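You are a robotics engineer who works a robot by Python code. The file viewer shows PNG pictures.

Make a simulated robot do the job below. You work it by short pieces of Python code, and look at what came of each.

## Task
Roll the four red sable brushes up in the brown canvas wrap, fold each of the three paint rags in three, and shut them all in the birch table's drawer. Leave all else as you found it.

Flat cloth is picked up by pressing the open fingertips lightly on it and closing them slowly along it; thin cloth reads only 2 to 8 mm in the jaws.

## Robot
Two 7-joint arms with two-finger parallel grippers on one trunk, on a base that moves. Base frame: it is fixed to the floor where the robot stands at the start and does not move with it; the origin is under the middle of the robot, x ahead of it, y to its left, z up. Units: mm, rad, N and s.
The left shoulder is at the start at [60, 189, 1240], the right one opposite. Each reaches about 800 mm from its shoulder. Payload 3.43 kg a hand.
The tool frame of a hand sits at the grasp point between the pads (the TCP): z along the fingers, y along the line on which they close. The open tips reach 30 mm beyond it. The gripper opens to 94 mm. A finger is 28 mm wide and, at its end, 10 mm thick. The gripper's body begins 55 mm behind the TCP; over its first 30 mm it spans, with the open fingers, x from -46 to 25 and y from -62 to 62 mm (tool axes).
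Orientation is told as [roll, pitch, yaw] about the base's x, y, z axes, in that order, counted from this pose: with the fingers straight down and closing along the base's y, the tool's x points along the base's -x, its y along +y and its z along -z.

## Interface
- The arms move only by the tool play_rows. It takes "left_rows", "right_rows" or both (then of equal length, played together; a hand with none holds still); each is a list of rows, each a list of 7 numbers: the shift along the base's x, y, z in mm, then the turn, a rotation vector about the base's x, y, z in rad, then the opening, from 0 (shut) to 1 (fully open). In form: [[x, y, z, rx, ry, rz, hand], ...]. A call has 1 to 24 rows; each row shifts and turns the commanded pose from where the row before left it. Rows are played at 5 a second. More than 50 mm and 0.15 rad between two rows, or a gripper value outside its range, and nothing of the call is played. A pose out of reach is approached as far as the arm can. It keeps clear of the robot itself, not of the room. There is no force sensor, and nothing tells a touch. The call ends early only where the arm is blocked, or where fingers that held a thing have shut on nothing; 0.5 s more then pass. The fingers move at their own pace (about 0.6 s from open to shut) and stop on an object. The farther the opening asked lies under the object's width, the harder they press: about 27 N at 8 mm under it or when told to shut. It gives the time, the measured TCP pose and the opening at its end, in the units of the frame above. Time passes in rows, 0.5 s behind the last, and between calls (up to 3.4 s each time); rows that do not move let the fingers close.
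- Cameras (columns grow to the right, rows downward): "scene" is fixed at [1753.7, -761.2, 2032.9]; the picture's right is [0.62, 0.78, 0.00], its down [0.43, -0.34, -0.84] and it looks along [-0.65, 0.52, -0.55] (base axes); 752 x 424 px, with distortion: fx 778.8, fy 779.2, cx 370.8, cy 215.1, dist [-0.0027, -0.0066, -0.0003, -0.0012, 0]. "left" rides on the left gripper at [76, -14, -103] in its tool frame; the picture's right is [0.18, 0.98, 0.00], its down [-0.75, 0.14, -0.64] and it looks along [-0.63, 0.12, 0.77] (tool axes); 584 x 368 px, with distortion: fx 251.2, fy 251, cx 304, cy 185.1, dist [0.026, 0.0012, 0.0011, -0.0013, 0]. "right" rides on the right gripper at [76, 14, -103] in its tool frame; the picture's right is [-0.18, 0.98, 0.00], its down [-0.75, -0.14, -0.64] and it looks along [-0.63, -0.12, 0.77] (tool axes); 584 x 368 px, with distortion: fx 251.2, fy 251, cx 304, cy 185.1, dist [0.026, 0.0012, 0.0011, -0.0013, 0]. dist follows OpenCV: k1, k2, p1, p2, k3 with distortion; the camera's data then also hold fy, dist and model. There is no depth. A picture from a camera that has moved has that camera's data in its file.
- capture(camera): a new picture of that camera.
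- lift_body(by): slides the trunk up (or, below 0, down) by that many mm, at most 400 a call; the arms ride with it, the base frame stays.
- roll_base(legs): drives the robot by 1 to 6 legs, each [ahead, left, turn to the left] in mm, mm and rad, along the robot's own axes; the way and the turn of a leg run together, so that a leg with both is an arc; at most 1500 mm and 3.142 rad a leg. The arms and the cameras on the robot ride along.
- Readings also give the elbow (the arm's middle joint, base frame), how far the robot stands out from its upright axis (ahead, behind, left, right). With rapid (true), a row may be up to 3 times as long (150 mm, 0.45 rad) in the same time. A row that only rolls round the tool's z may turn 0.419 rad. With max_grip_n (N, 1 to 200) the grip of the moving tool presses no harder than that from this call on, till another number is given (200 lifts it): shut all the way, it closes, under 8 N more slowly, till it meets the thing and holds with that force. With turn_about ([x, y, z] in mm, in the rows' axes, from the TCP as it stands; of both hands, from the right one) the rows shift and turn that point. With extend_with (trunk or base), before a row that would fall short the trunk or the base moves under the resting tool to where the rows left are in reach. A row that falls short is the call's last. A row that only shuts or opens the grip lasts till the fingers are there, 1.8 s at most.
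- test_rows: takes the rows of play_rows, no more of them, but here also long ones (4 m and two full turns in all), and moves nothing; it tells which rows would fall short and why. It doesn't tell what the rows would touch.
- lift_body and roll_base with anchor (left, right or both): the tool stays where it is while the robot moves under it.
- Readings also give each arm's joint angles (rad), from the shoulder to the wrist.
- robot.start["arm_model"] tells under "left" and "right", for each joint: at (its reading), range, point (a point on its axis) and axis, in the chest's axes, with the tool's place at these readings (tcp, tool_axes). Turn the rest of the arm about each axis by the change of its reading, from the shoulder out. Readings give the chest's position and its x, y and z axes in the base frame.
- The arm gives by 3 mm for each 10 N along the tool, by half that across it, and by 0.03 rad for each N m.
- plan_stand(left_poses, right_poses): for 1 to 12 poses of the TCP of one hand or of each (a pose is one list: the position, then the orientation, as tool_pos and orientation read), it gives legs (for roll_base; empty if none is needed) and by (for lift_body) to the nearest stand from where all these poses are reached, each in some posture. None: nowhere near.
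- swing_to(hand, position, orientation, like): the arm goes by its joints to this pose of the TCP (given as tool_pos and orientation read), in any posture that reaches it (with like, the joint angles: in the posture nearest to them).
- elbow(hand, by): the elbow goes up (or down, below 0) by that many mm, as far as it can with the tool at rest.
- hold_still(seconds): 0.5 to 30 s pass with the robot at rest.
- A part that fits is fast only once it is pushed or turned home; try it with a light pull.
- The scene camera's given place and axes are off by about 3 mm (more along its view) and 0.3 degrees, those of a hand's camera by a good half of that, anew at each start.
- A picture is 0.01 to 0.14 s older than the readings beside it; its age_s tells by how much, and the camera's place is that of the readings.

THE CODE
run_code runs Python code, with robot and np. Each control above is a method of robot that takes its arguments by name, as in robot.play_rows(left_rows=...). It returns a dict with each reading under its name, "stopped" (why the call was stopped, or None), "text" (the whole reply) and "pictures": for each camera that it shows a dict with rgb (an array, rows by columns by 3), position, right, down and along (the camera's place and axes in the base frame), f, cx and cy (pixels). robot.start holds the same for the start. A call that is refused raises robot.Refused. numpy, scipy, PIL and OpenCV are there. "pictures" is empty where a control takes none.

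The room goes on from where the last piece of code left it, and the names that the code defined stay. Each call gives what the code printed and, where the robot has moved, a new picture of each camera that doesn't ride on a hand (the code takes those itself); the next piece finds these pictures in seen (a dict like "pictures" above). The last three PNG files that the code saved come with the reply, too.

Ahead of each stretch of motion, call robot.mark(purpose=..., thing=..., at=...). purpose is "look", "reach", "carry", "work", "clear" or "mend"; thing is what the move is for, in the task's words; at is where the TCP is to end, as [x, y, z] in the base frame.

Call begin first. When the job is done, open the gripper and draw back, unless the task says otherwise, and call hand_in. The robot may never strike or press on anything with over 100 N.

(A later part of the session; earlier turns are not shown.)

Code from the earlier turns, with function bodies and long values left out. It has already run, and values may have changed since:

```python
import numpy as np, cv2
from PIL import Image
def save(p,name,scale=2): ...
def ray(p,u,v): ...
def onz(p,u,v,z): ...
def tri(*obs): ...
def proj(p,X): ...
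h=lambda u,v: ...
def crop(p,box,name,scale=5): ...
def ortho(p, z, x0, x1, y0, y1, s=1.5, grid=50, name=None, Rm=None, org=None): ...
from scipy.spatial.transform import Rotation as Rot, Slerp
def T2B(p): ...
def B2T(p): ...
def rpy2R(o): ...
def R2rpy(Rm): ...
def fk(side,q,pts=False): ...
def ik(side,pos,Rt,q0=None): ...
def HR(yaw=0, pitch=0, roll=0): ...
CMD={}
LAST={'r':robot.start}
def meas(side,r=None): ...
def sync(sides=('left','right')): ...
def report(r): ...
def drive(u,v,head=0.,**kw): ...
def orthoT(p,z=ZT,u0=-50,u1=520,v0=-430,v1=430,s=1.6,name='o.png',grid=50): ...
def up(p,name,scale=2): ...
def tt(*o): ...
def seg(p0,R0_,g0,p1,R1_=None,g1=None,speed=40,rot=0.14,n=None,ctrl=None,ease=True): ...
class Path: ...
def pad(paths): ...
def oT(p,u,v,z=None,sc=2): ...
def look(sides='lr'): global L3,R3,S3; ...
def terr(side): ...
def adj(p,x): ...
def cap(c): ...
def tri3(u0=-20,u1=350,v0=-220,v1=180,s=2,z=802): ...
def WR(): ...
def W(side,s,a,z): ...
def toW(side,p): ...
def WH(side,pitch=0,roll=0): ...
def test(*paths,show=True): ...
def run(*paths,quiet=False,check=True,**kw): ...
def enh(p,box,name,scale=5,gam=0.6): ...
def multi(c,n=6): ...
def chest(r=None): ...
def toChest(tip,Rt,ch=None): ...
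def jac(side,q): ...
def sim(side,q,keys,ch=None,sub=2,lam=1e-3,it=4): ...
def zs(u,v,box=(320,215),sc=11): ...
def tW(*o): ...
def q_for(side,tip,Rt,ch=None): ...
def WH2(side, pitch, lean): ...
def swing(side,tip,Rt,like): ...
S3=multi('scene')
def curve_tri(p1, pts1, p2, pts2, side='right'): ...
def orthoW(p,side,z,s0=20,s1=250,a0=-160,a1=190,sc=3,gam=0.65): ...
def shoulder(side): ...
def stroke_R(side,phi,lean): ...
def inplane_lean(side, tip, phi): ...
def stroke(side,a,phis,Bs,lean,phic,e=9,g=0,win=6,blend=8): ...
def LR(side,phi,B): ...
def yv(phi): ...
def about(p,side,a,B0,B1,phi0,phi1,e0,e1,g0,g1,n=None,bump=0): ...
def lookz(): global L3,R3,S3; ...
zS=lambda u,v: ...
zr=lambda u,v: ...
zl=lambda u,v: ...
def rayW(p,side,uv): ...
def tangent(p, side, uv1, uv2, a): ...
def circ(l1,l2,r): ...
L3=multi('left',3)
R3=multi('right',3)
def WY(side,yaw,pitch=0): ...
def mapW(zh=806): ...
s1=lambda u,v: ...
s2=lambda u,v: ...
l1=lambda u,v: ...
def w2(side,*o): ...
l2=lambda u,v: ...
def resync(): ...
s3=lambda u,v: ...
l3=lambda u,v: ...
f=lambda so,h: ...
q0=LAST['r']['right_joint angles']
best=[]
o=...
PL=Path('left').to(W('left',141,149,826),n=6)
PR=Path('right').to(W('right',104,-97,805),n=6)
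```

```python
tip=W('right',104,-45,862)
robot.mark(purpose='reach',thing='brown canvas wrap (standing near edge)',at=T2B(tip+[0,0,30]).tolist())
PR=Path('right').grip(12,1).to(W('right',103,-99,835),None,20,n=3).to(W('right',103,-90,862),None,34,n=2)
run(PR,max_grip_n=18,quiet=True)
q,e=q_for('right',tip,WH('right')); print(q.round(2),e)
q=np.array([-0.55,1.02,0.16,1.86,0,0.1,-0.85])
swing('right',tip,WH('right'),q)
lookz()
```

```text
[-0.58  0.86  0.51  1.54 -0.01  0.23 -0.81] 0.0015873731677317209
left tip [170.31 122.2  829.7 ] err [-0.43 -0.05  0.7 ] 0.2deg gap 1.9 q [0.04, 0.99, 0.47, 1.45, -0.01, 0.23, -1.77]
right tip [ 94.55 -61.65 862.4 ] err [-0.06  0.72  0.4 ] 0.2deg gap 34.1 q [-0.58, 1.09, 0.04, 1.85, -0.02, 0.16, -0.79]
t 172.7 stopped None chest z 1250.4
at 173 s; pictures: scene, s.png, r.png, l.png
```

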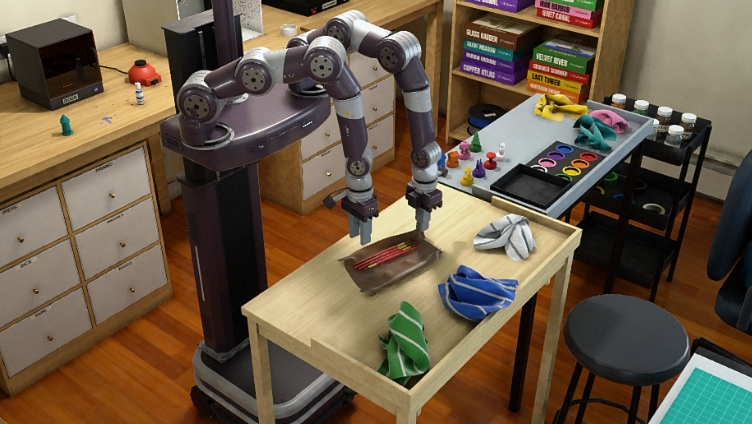

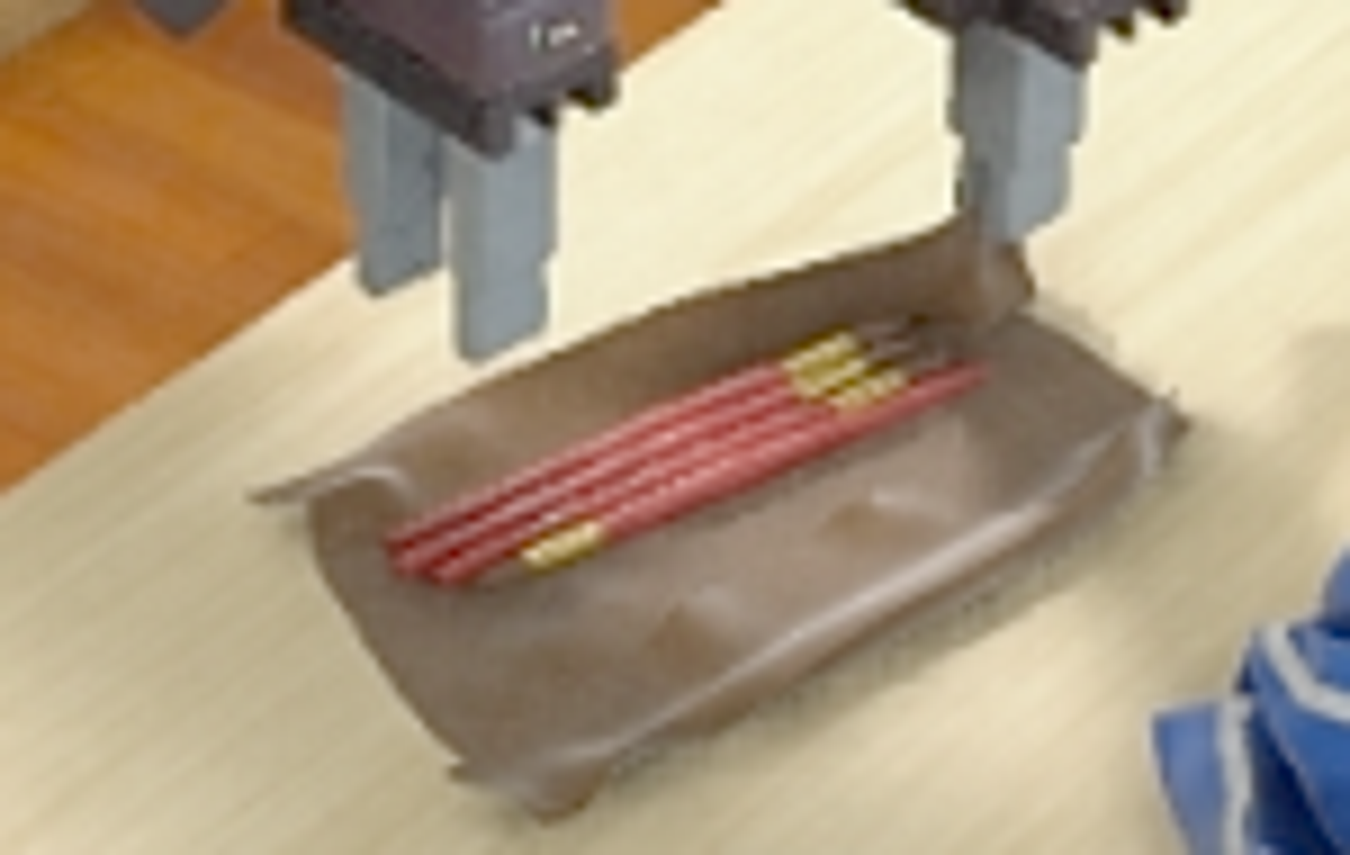

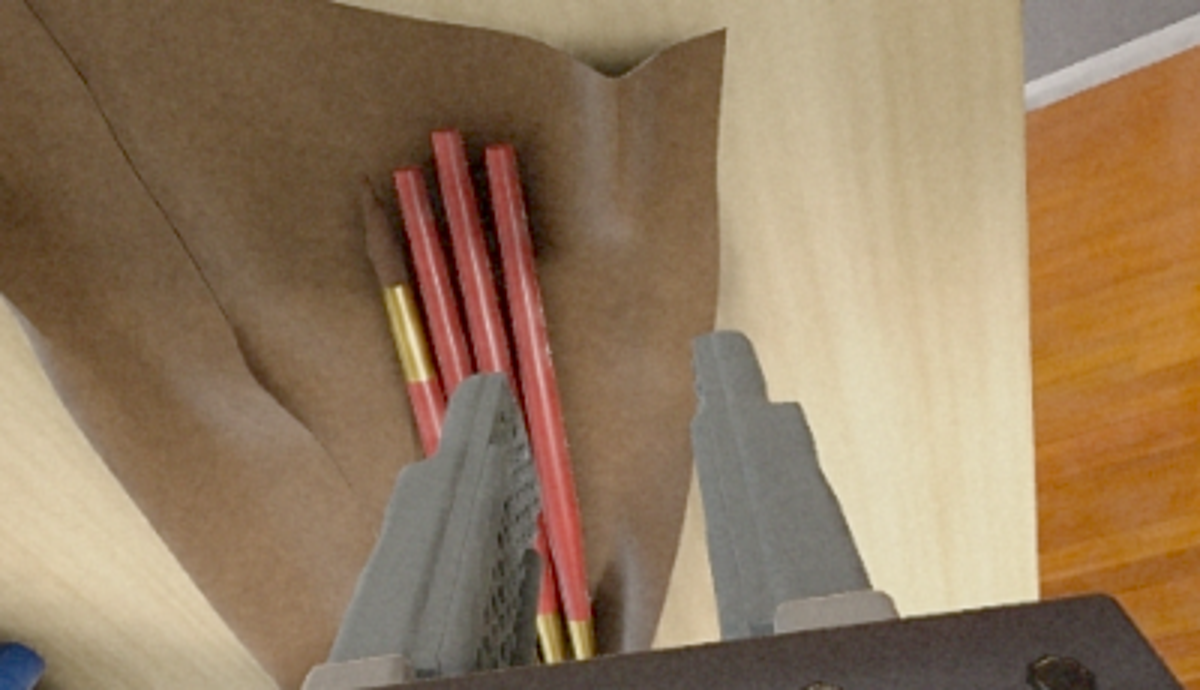

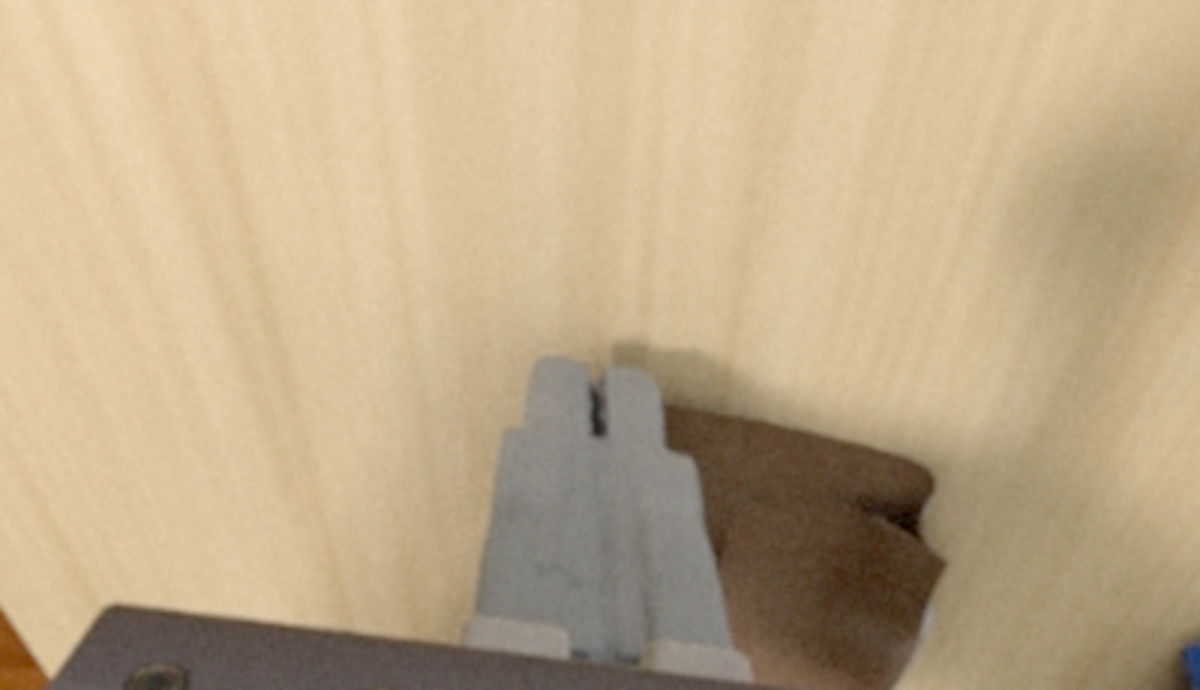

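```python
pts=[(255,498),(300,482),(350,455),(400,425),(450,398),(520,365),(600,330),(700,295),(800,265),(900,240)]
res=curve_tri(S3,[zS(*p) for p in pts],R3,[zr(*p) for p in [(726,30),(720,130),(718,200),(718,290),(710,370),(697,450),(680,540),(655,640),(635,720),(615,800)]],'right')
for p,r_ in zip(pts,res): print(p,r_)
for nme,px in [('b1',(500,146)),('b2',(444,131)),('b3',(406,170)),('b4',(365,172)),('b1m',(556,470)),('b1f',(582,640))]:
    print(nme,toW('right',B2T(onz(R3,*zr(*px),807))))
a=orthoW(R3,'right',806,50,280,-150,190,sc=3); c=orthoW(S3,'right',805,50,280,-150,190,sc=3)
Image.fromarray(np.vstack([a,c])).save('o.png')
```

```text
(255, 498) (array([ 69.57, -91.26, 797.35]), 0.1, 8)
(300, 482) (array([ 71.88, -75.64, 796.98]), 0.1, 34)
(350, 455) (array([ 74.27, -58.34, 799.88]), 0.1, 67)
(400, 425) (array([ 76.57, -40.38, 803.73]), 0.1, 94)
(450, 398) (array([ 80.39, -24.14, 807.9 ]), 0.2, 118)
(520, 365) (array([ 87.07,  -1.7 , 813.29]), 0.1, 151)
(600, 330) (array([ 95.13,  23.32, 818.76]), 0.0, 178)
(700, 295) (array([106.2 ,  53.95, 823.15]), 0.2, 204)
(800, 265) (array([117.21,  85.17, 825.74]), 0.2, 230)
(900, 240) (array([127.83, 117.1 , 825.9 ]), 0.2, 252)
b1 [121.17 -85.37 807.  ]
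b2 [132.49 -90.38 807.  ]
b3 [143.54 -84.46 807.  ]
b4 [152.84 -85.69 807.  ]
b1m [128.83   0.68 807.  ]
b1f [136.38  73.3  807.  ]
at 173 s; pictures: o.png
```

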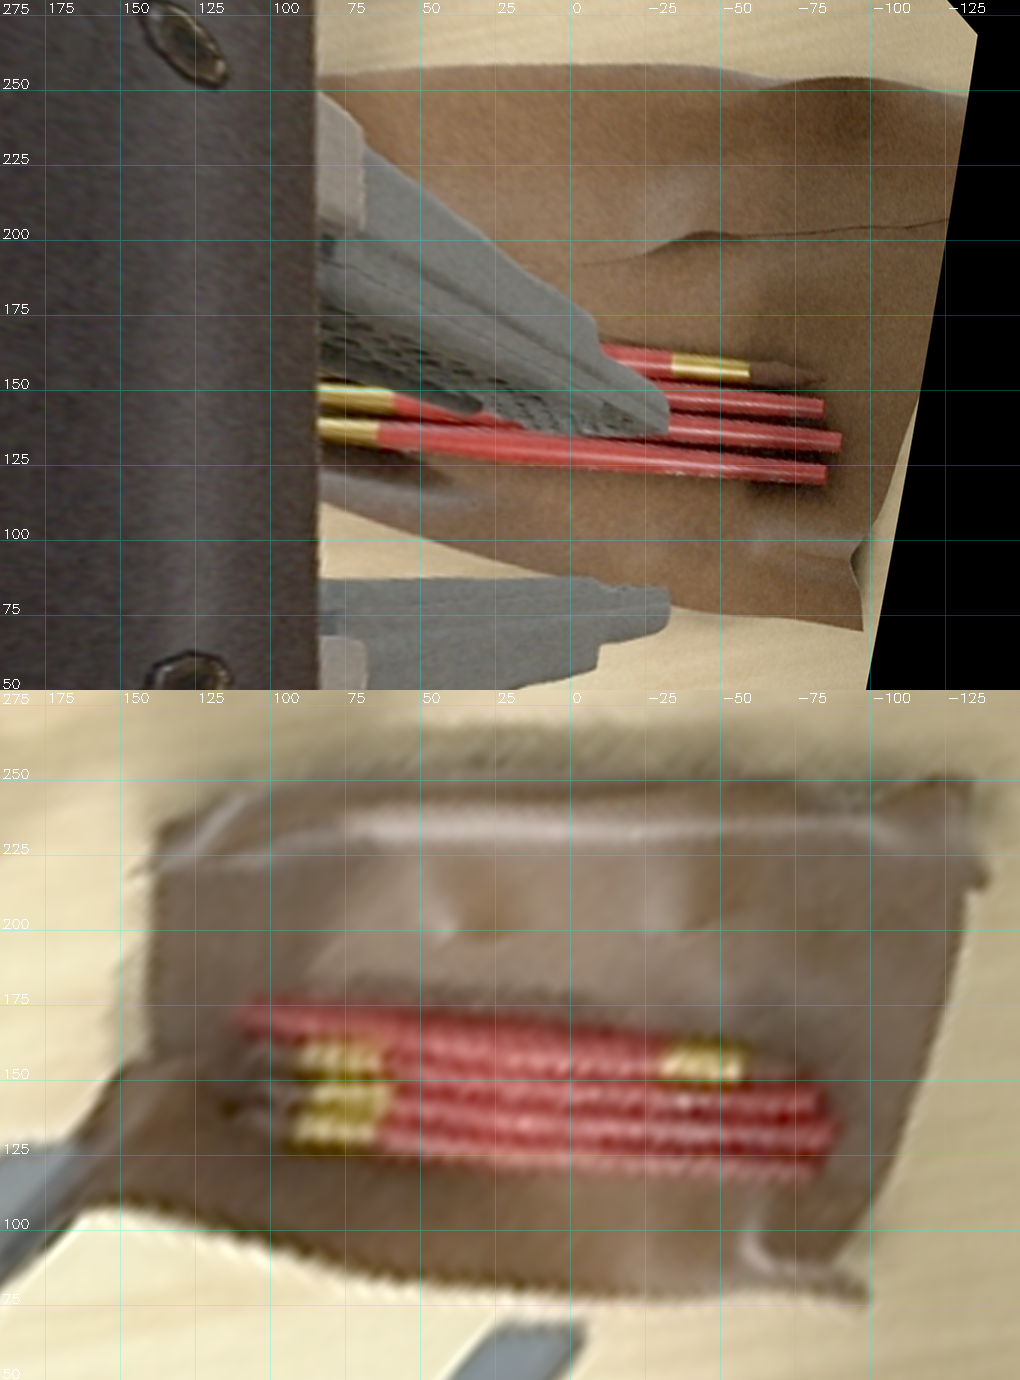

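```python
robot.mark(purpose='reach',thing='brown canvas wrap (standing near edge)',at=T2B(W('right',106,-14,836)).tolist())
RR=WY('right',-10); dR=WR()@Rot.from_euler('z',-10,degrees=True).as_matrix()@np.array([1.,0,0])
pf=W('right',106.5,-14,804)
PR=Path('right').to(pf-20*dR+[0,0,22],RR,40,n=4).to(pf-20*dR,n=3).wait(1)
print(np.round(sim('right',LAST['r']['right_joint angles'],PR.k),2)[[0,3,-1]])
run(PR,max_grip_n=18)
lookz()
```

```text
[[-0.6   1.13  0.03  1.82 -0.01  0.16 -0.74  0.  ]
 [-0.68  1.22  0.03  1.72 -0.01  0.17 -0.54  0.  ]
 [-0.68  1.29  0.03  1.67 -0.01  0.16 -0.54  0.  ]]
left tip [170.33 122.3  829.7 ] err [-0.4   0.05  0.7 ] 0.2deg gap 1.9 q [0.04, 0.99, 0.47, 1.45, -0.01, 0.23, -1.77]
right tip [ 83.83 -24.73 804.4 ] err [0.17 0.71 0.4 ] 0.4deg gap 40.1 q [-0.68, 1.28, 0.04, 1.67, 0.02, 0.15, -0.56]
t 174.4 stopped None chest z 1250.3
at 174 s; pictures: scene, s.png, r.png, l.png
```

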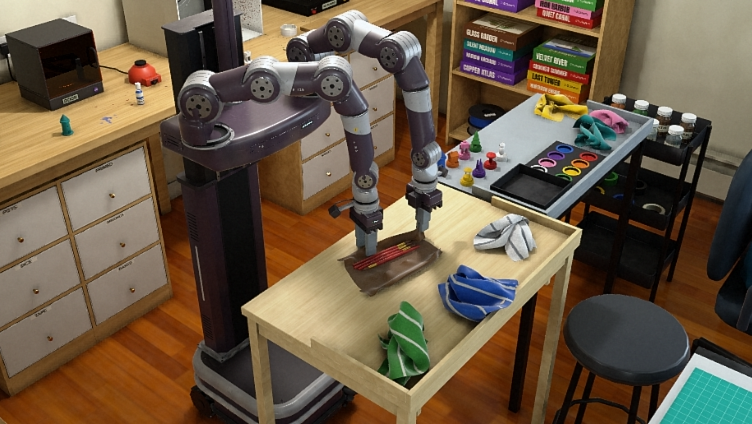

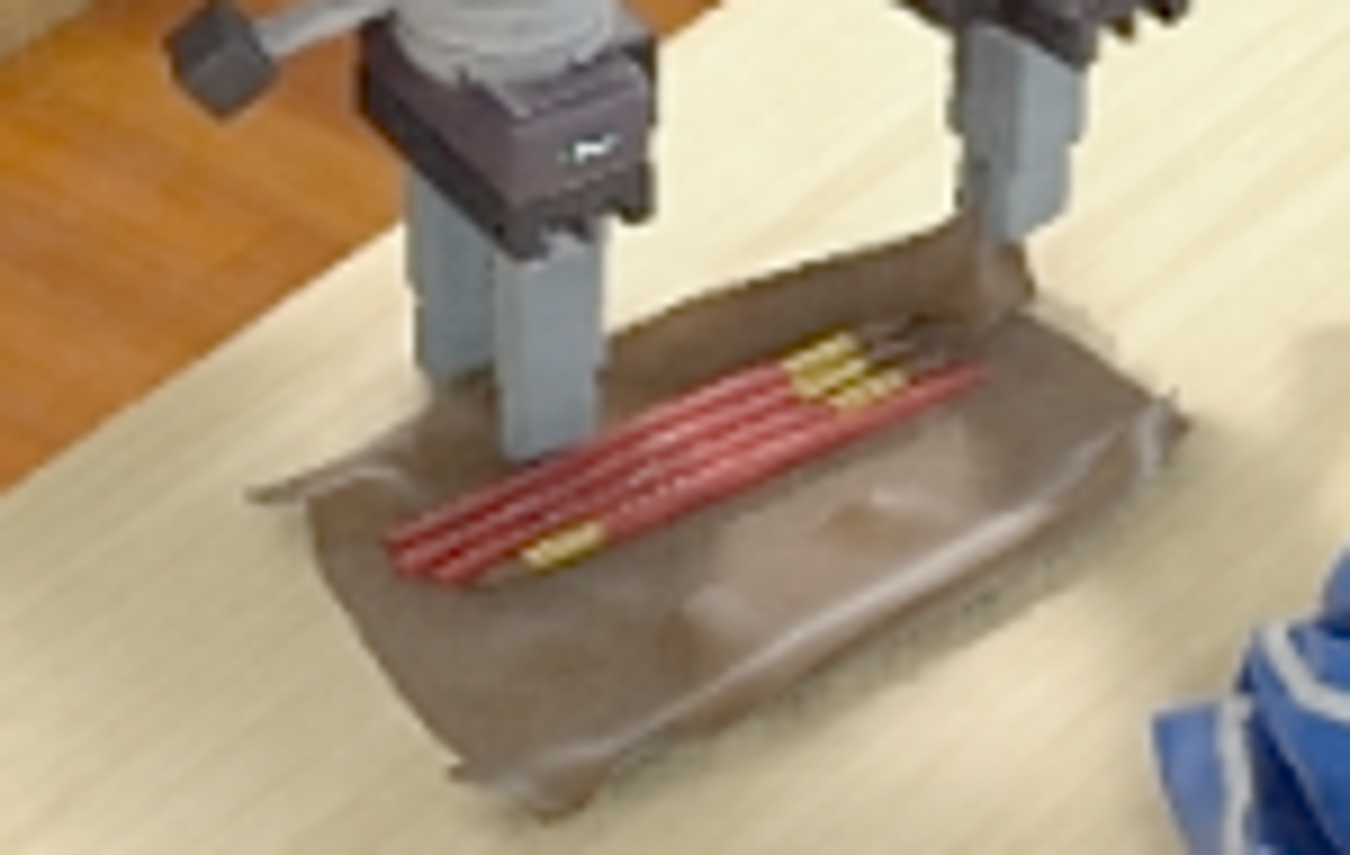

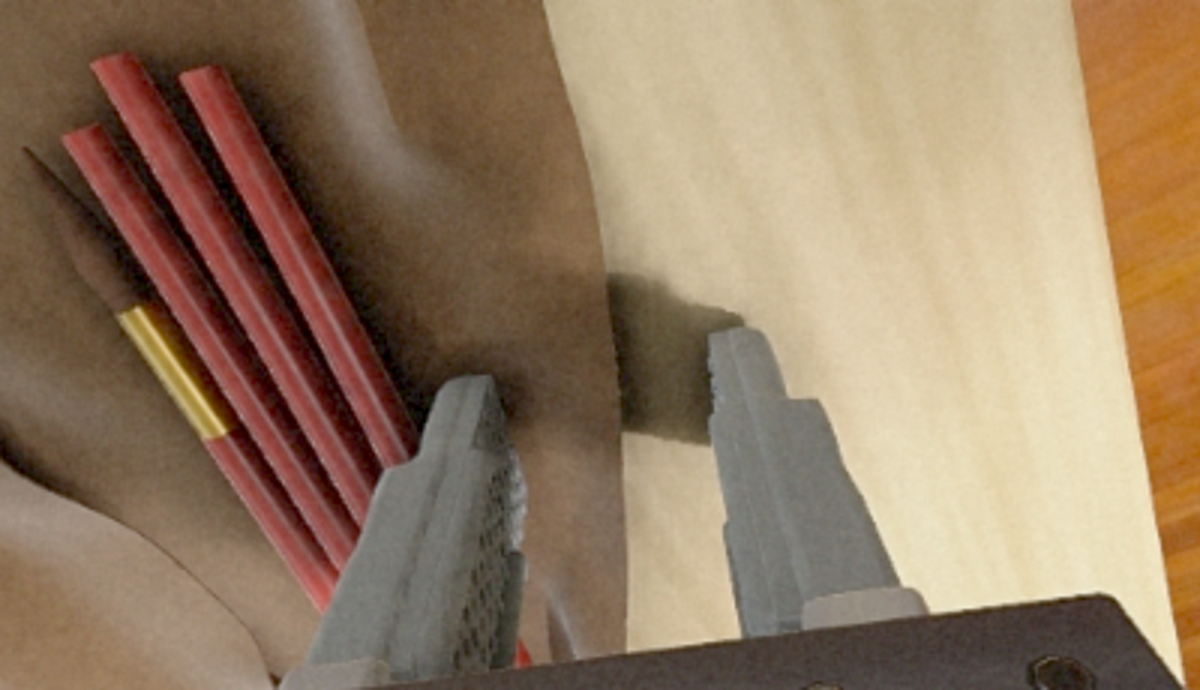

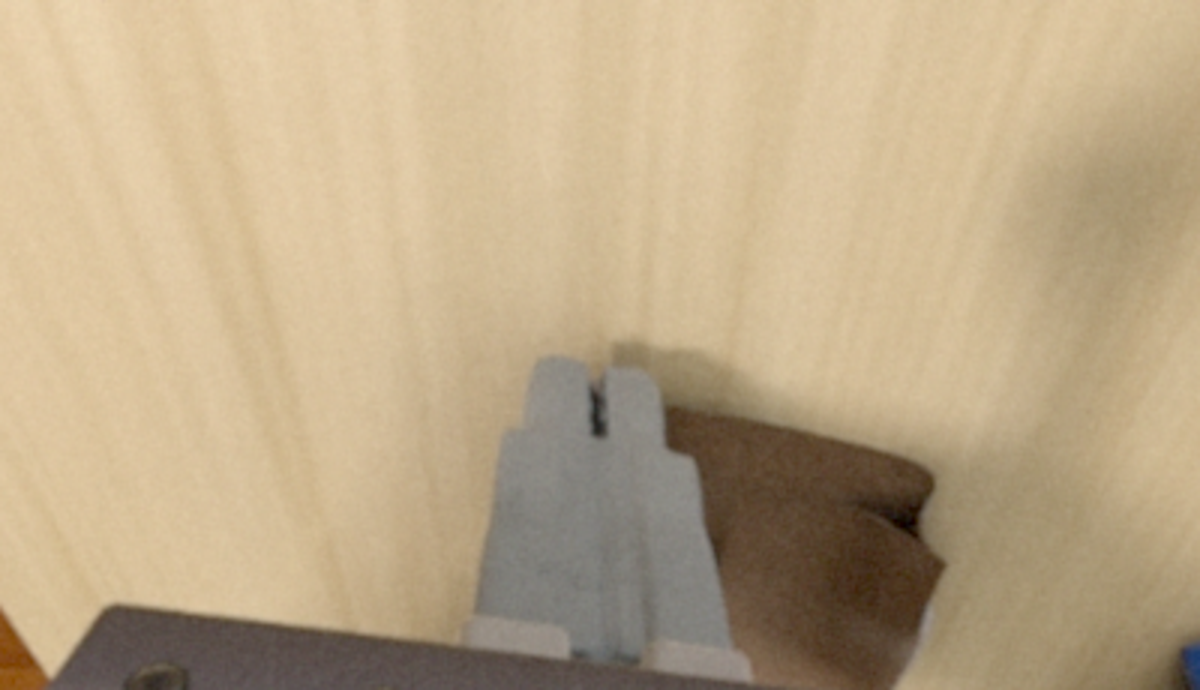

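```python
PR=Path('right').to(pf-11*dR,None,22,n=2,ease=False).to(pf-1*dR+[0,0,6],None,0,n=6,ease=False).wait(1)
run(PR,max_grip_n=18)
lookz()
```

```text
left tip [170.31 122.2  829.7 ] err [-0.43 -0.05  0.7 ] 0.2deg gap 1.9 q [0.04, 0.99, 0.47, 1.45, -0.01, 0.23, -1.77]
right tip [101.71 -31.07 810.7 ] err [0.2  0.86 0.7 ] 0.3deg gap 1.9 q [-0.64, 1.27, 0.03, 1.64, -0.02, 0.2, -0.56]
t 176.6 stopped None chest z 1250.3
at 177 s; pictures: scene, s.png, r.png, l.png
```

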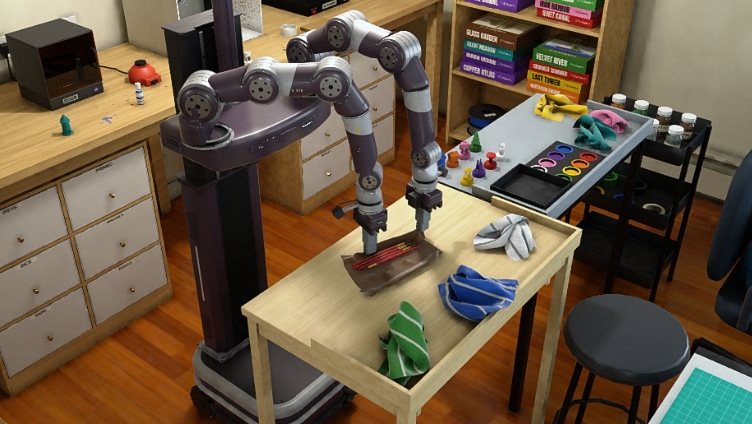

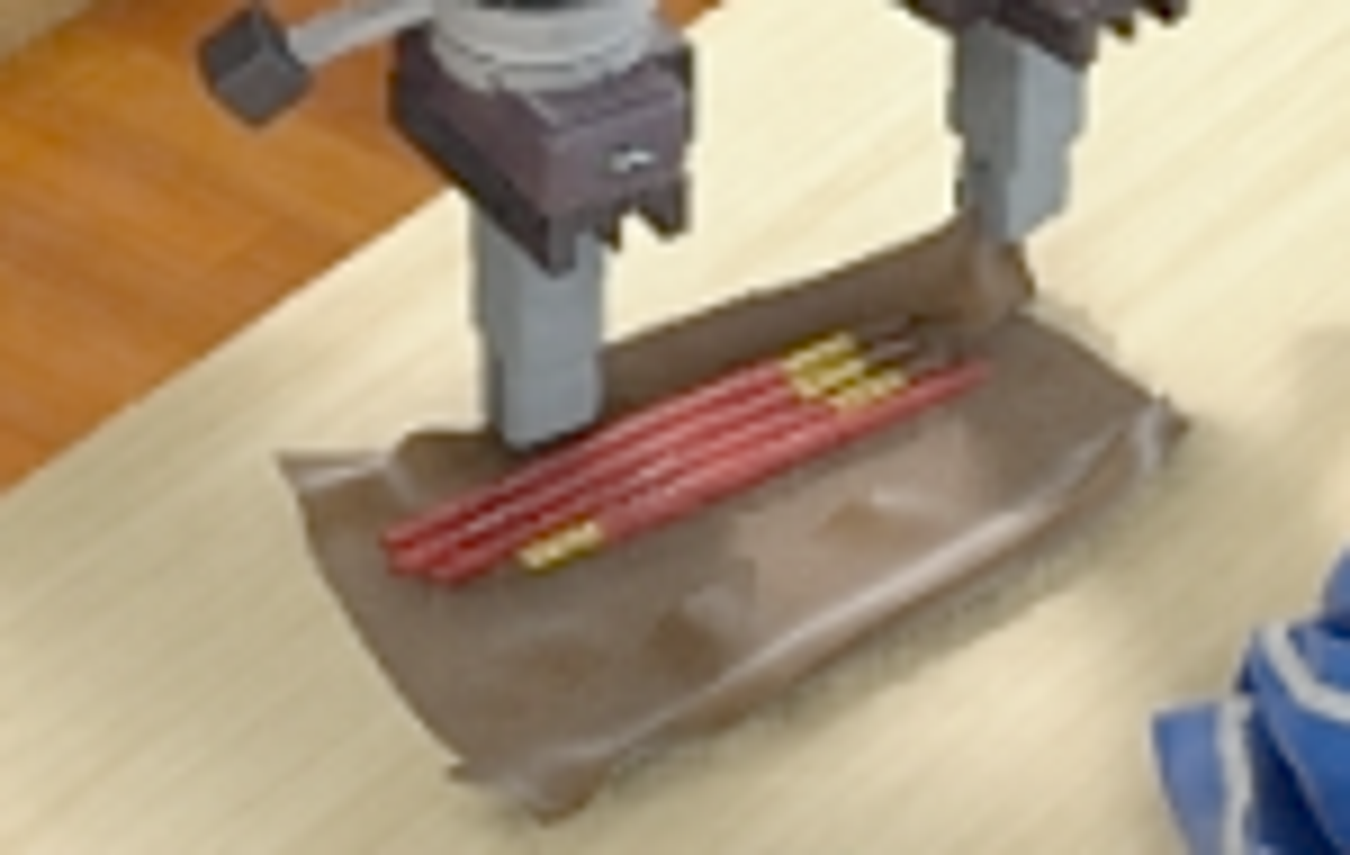

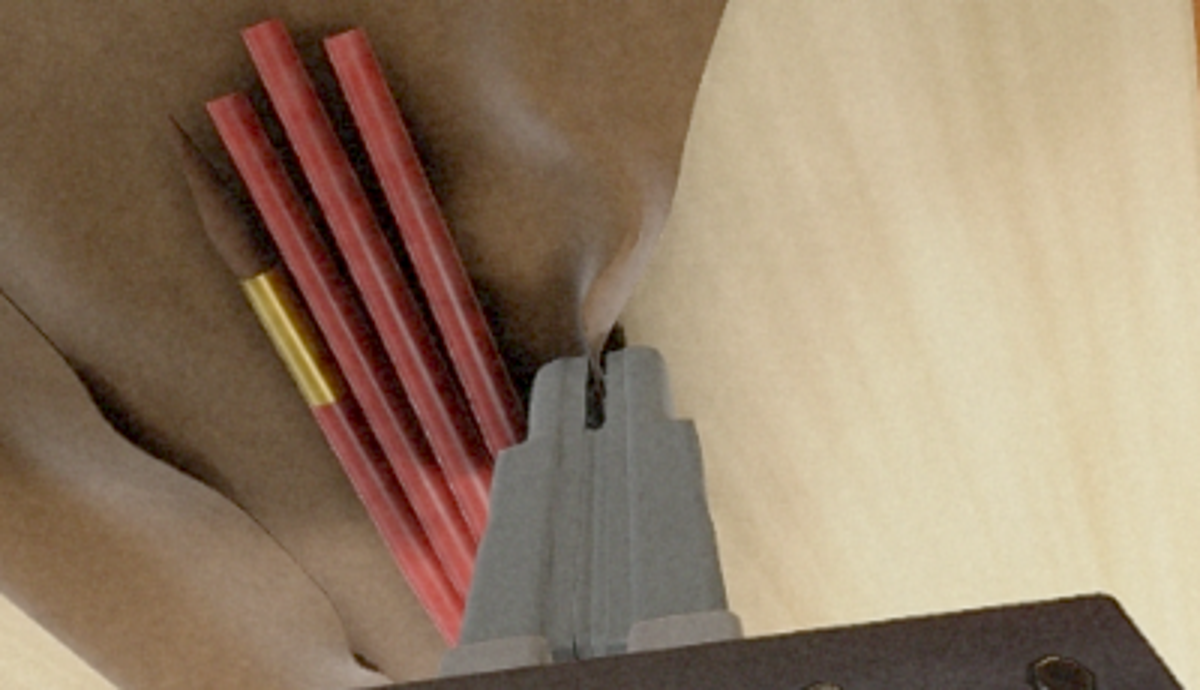

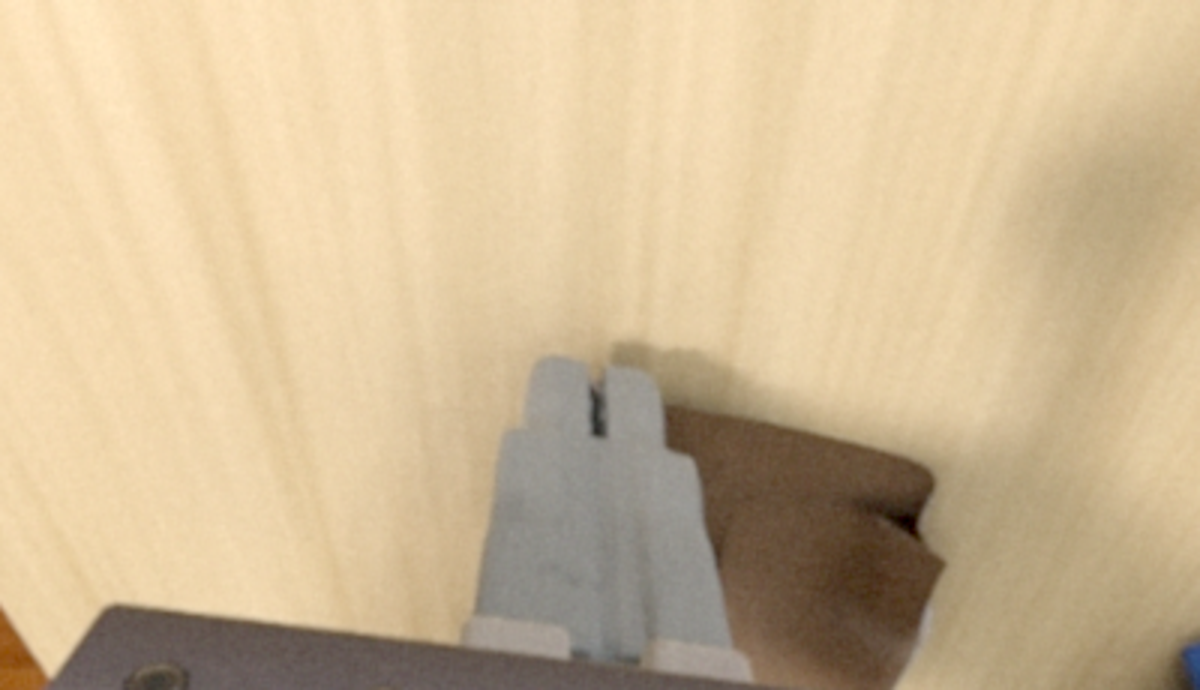

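```python
robot.mark(purpose='work',thing='brown canvas wrap (first turn over the brushes)',at=T2B(W('right',178,-17,846)).tolist())
PR=Path('right').to(W('right',160,-17,822),WY('right',-5,35),0,n=10,ctrl=[W('right',112,-16,830),W('right',138,-17,832)])
PL=Path('left').to(W('left',175,148,818),WY('left',-5,35),0,n=10,ctrl=[W('left',146,149,829),W('left',162,149,827)])
print(np.round(sim('right',LAST['r']['right_joint angles'],PR.k),2)[[0,4,-1]]); print(np.round(sim('left',LAST['r']['left_joint angles'],PL.k),2)[[0,4,-1]])
print([round(np.linalg.norm(a[0]-b[0])) for a,b in zip(PL.k,PR.k)], np.linalg.norm(CMD['left'][0]-CMD['right'][0]))
run(PL,PR,max_grip_n=18)
lookz()
```

```text
[[-0.61  1.29  0.01  1.61  0.17  0.28 -0.79  0.  ]
 [-0.47  1.4  -0.07  1.37  0.33  0.69 -1.07  0.  ]
 [-0.48  1.53 -0.13  1.19  0.45  0.94 -1.15 62.24]]
[[ 0.03  1.04  0.42  1.39 -0.04  0.35 -1.74  0.  ]
 [-0.01  1.28  0.24  1.1  -0.09  0.82 -1.71  0.  ]
 [ 0.02  1.48 -0.05  1.17 -0.17  0.96 -1.73 45.88]]
[170, 171, 171, 170, 170, 169, 169, 168, 168, 167] 170.0800840361723
left hand would fall short: row 7, 8, 9, 10 (row 7: joint 6 at its end (1 is at the shoulder); short by 5.0 mm and 0.052 rad; no clear posture reaches the last pose from here; it does with the base 200.0 mm ahead and 0.0 to the left; it does with the tool turned by [0.279, -0.384, -0.209] rad about the base axes; with extend_with the robot looks for a place from which the rows are in reach)
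right hand would fall short: row 8, 9, 10 (row 8: joint 6 at its end (1 is at the shoulder); short by 7.0 
Traceback (most recent call last):
  File "code99", line 6, in <module>
    run(PL,PR,max_grip_n=18)
    ~~~^^^^^^^^^^^^^^^^^^^^^
  File "code32", line 16, in run
    if check: assert test(*paths,show=False),'not in reach'
                     ~~~~^^^^^^^^^^^^^^^^^^^
AssertionError: not in reach
at 177 s; pictures: scene
```

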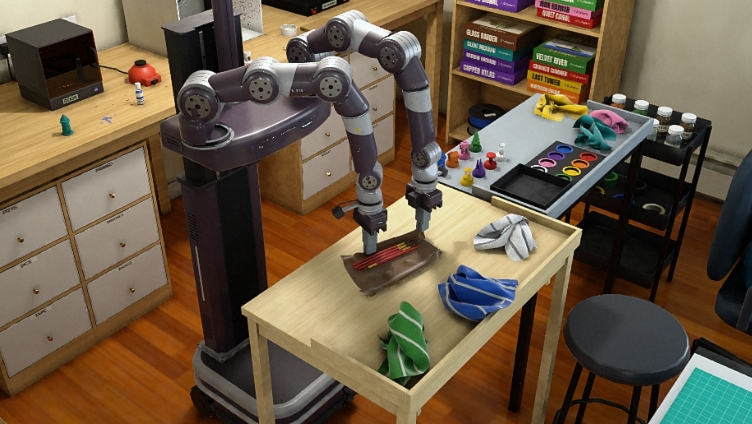

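```python
PR=Path('right').to(W('right',160,-17,820),WY('right',-5,17),0,n=10,ctrl=[W('right',112,-16,830),W('right',138,-17,831)])
PL=Path('left').to(W('left',175,150,817),WY('left',-5,17),0,n=10,ctrl=[W('left',146,149,829),W('left',162,150,827)])
run(PL,PR,max_grip_n=18)
lookz()
```

```text
left tip [203.67 117.14 821.11] err [-0.72 -0.19  1.11] 0.1deg gap 1.9 q [-0.02, 1.34, 0.21, 1.03, -0.1, 0.86, -1.74]
right tip [155.11 -43.53 820.21] err [0.49 1.   0.21] 0.2deg gap 1.9 q [-0.44, 1.48, -0.1, 1.24, 0.28, 0.77, -1.09]
t 179.1 stopped None chest z 1250.4
at 179 s; pictures: scene, s.png, r.png, l.png
```

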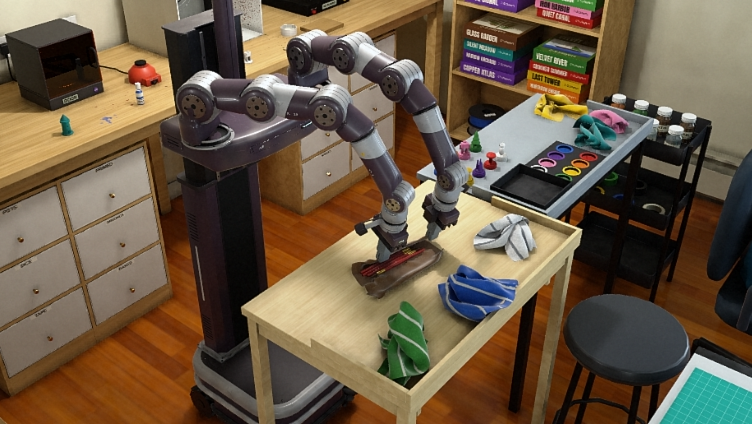

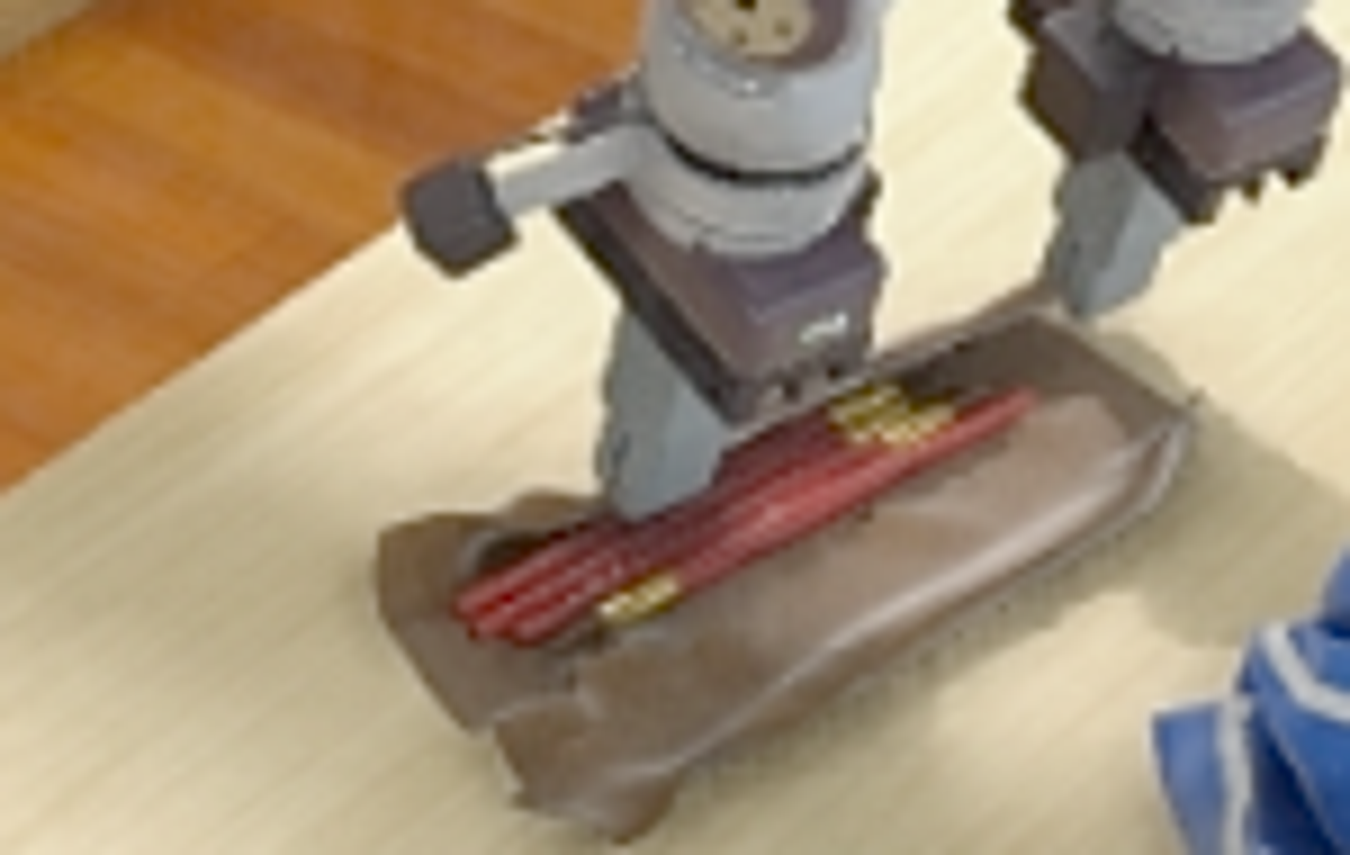

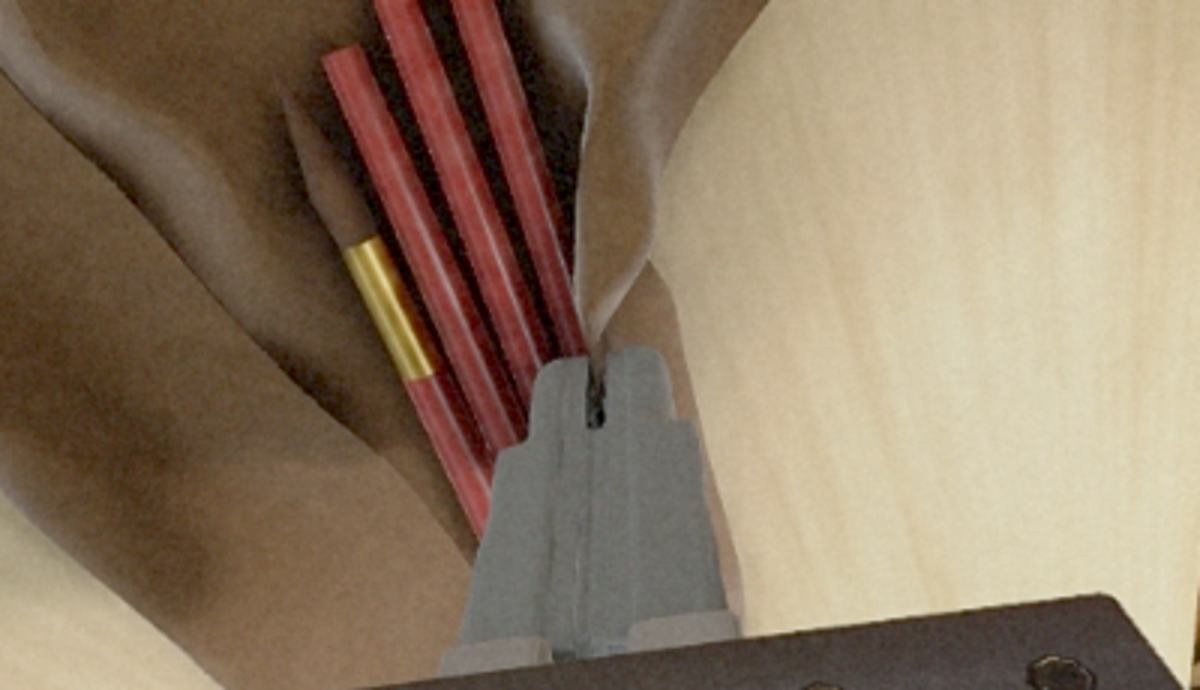

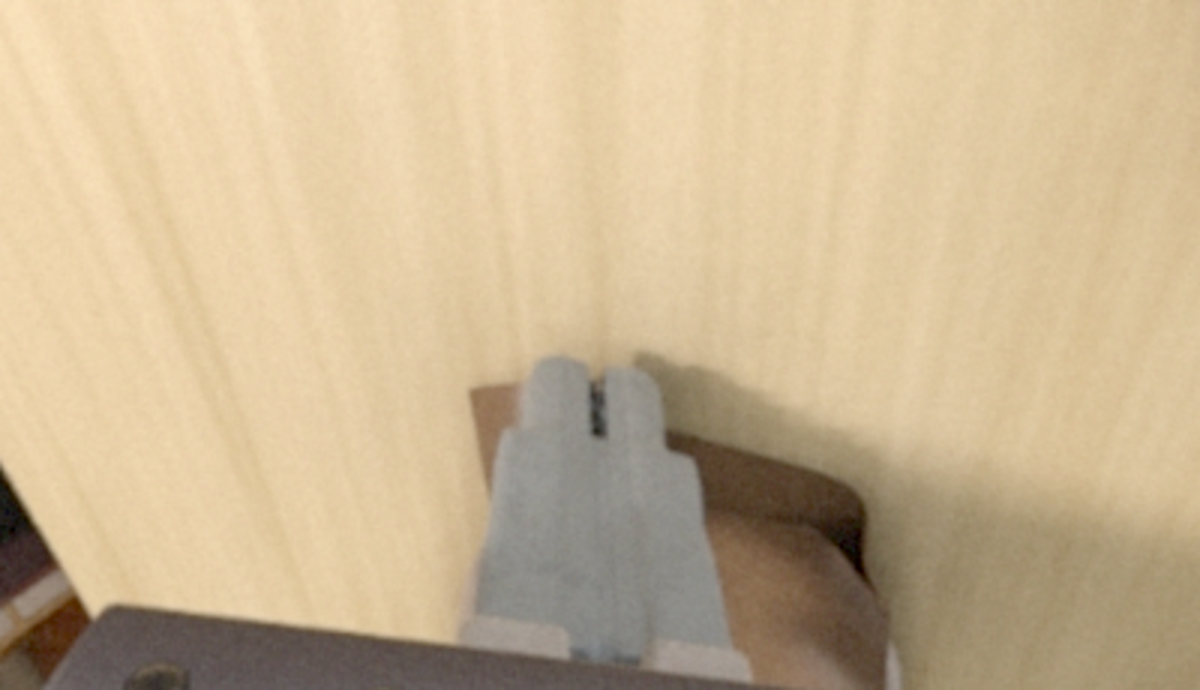

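```python
Sm=multi('scene',8); enh(Sm,(340,228,460,305),'s.png',11)
up(R3,'r.png')
a=orthoW(R3,'right',806,70,300,-150,190,sc=3); c=orthoW(Sm,'right',805,70,300,-150,190,sc=3); b=orthoW(L3,'left',806,70,300,-150,190,sc=3)
Image.fromarray(np.vstack([np.hstack([b,a]),np.hstack([c,0*c])])).save('o.png')
```

```text
at 179 s; pictures: s.png, r.png
```

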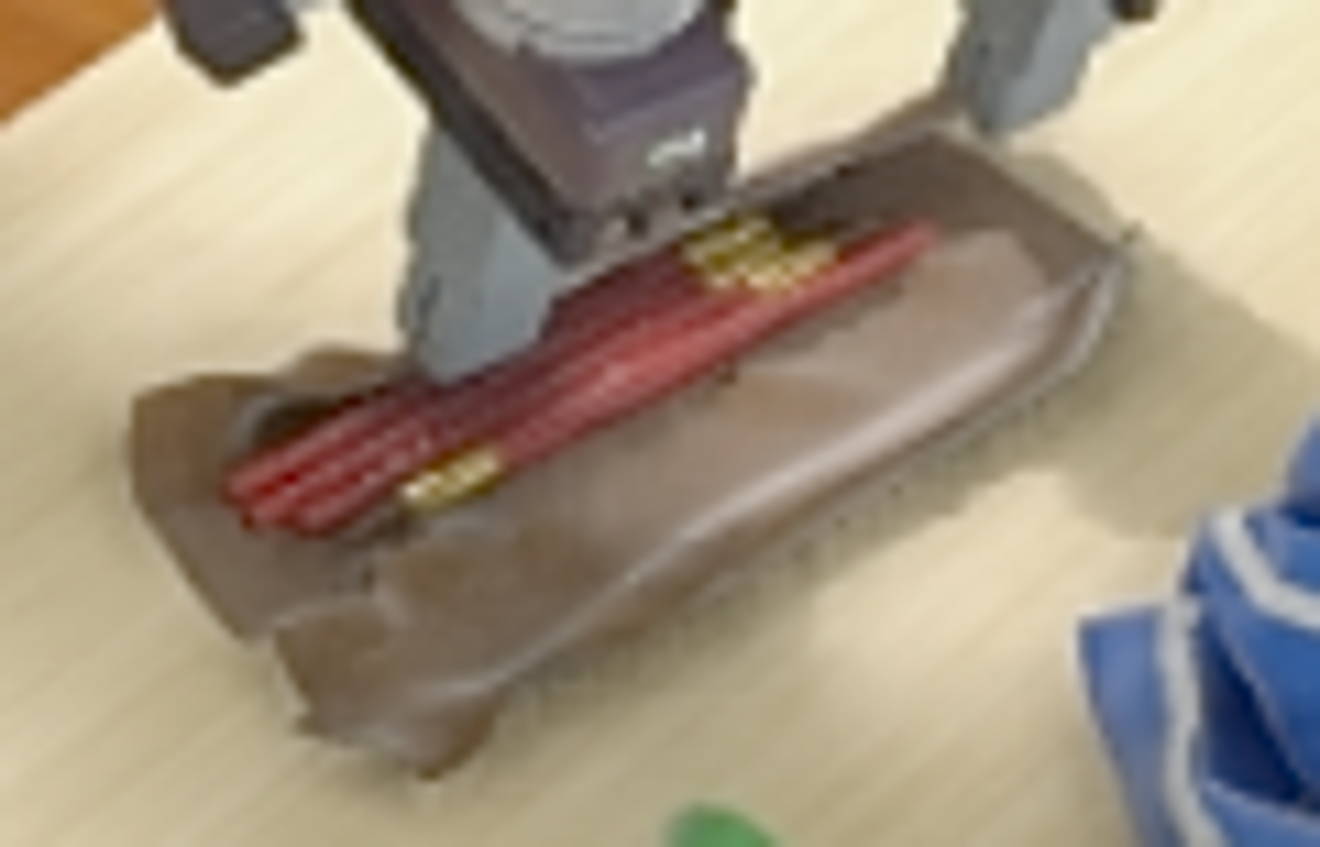

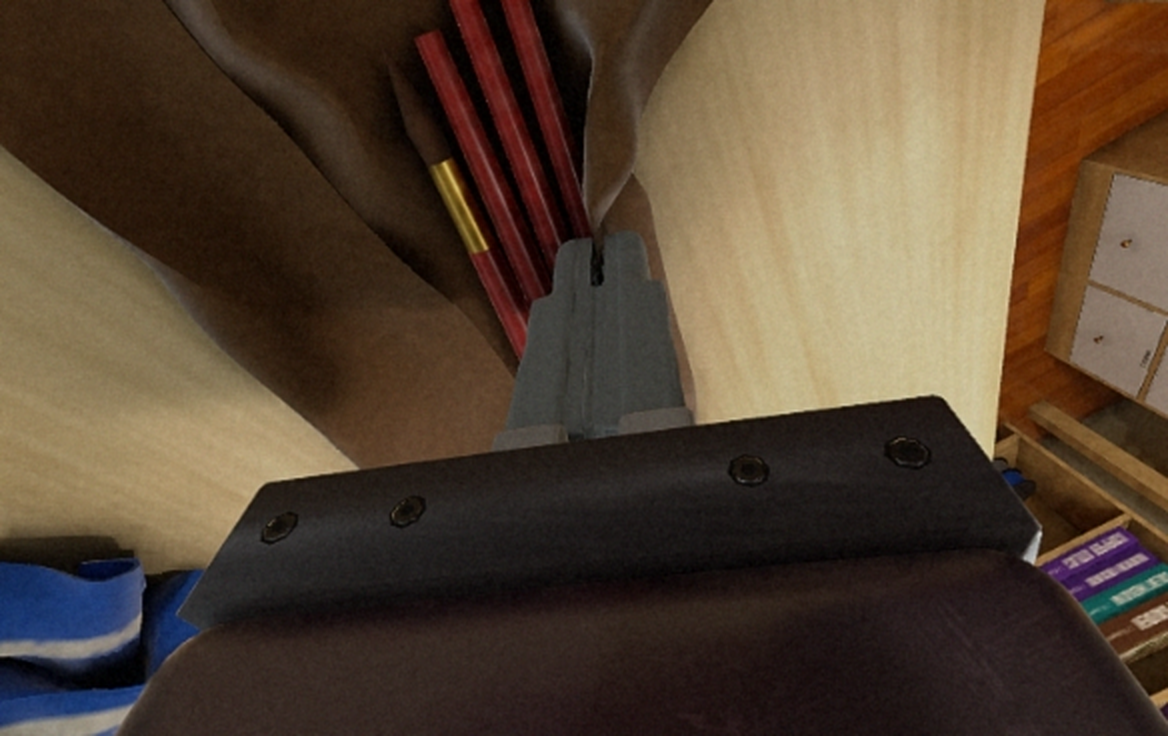

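View o.png

```text
The path o.png is not an absolute path, it should start with `/`. Maybe you meant /o.png?
```

```python
Image.fromarray(np.vstack([np.hstack([b,a]),np.hstack([c,0*c])])).resize((1700,1150)).save('o2.png')
```

```text
at 179 s; pictures: o2.png
```

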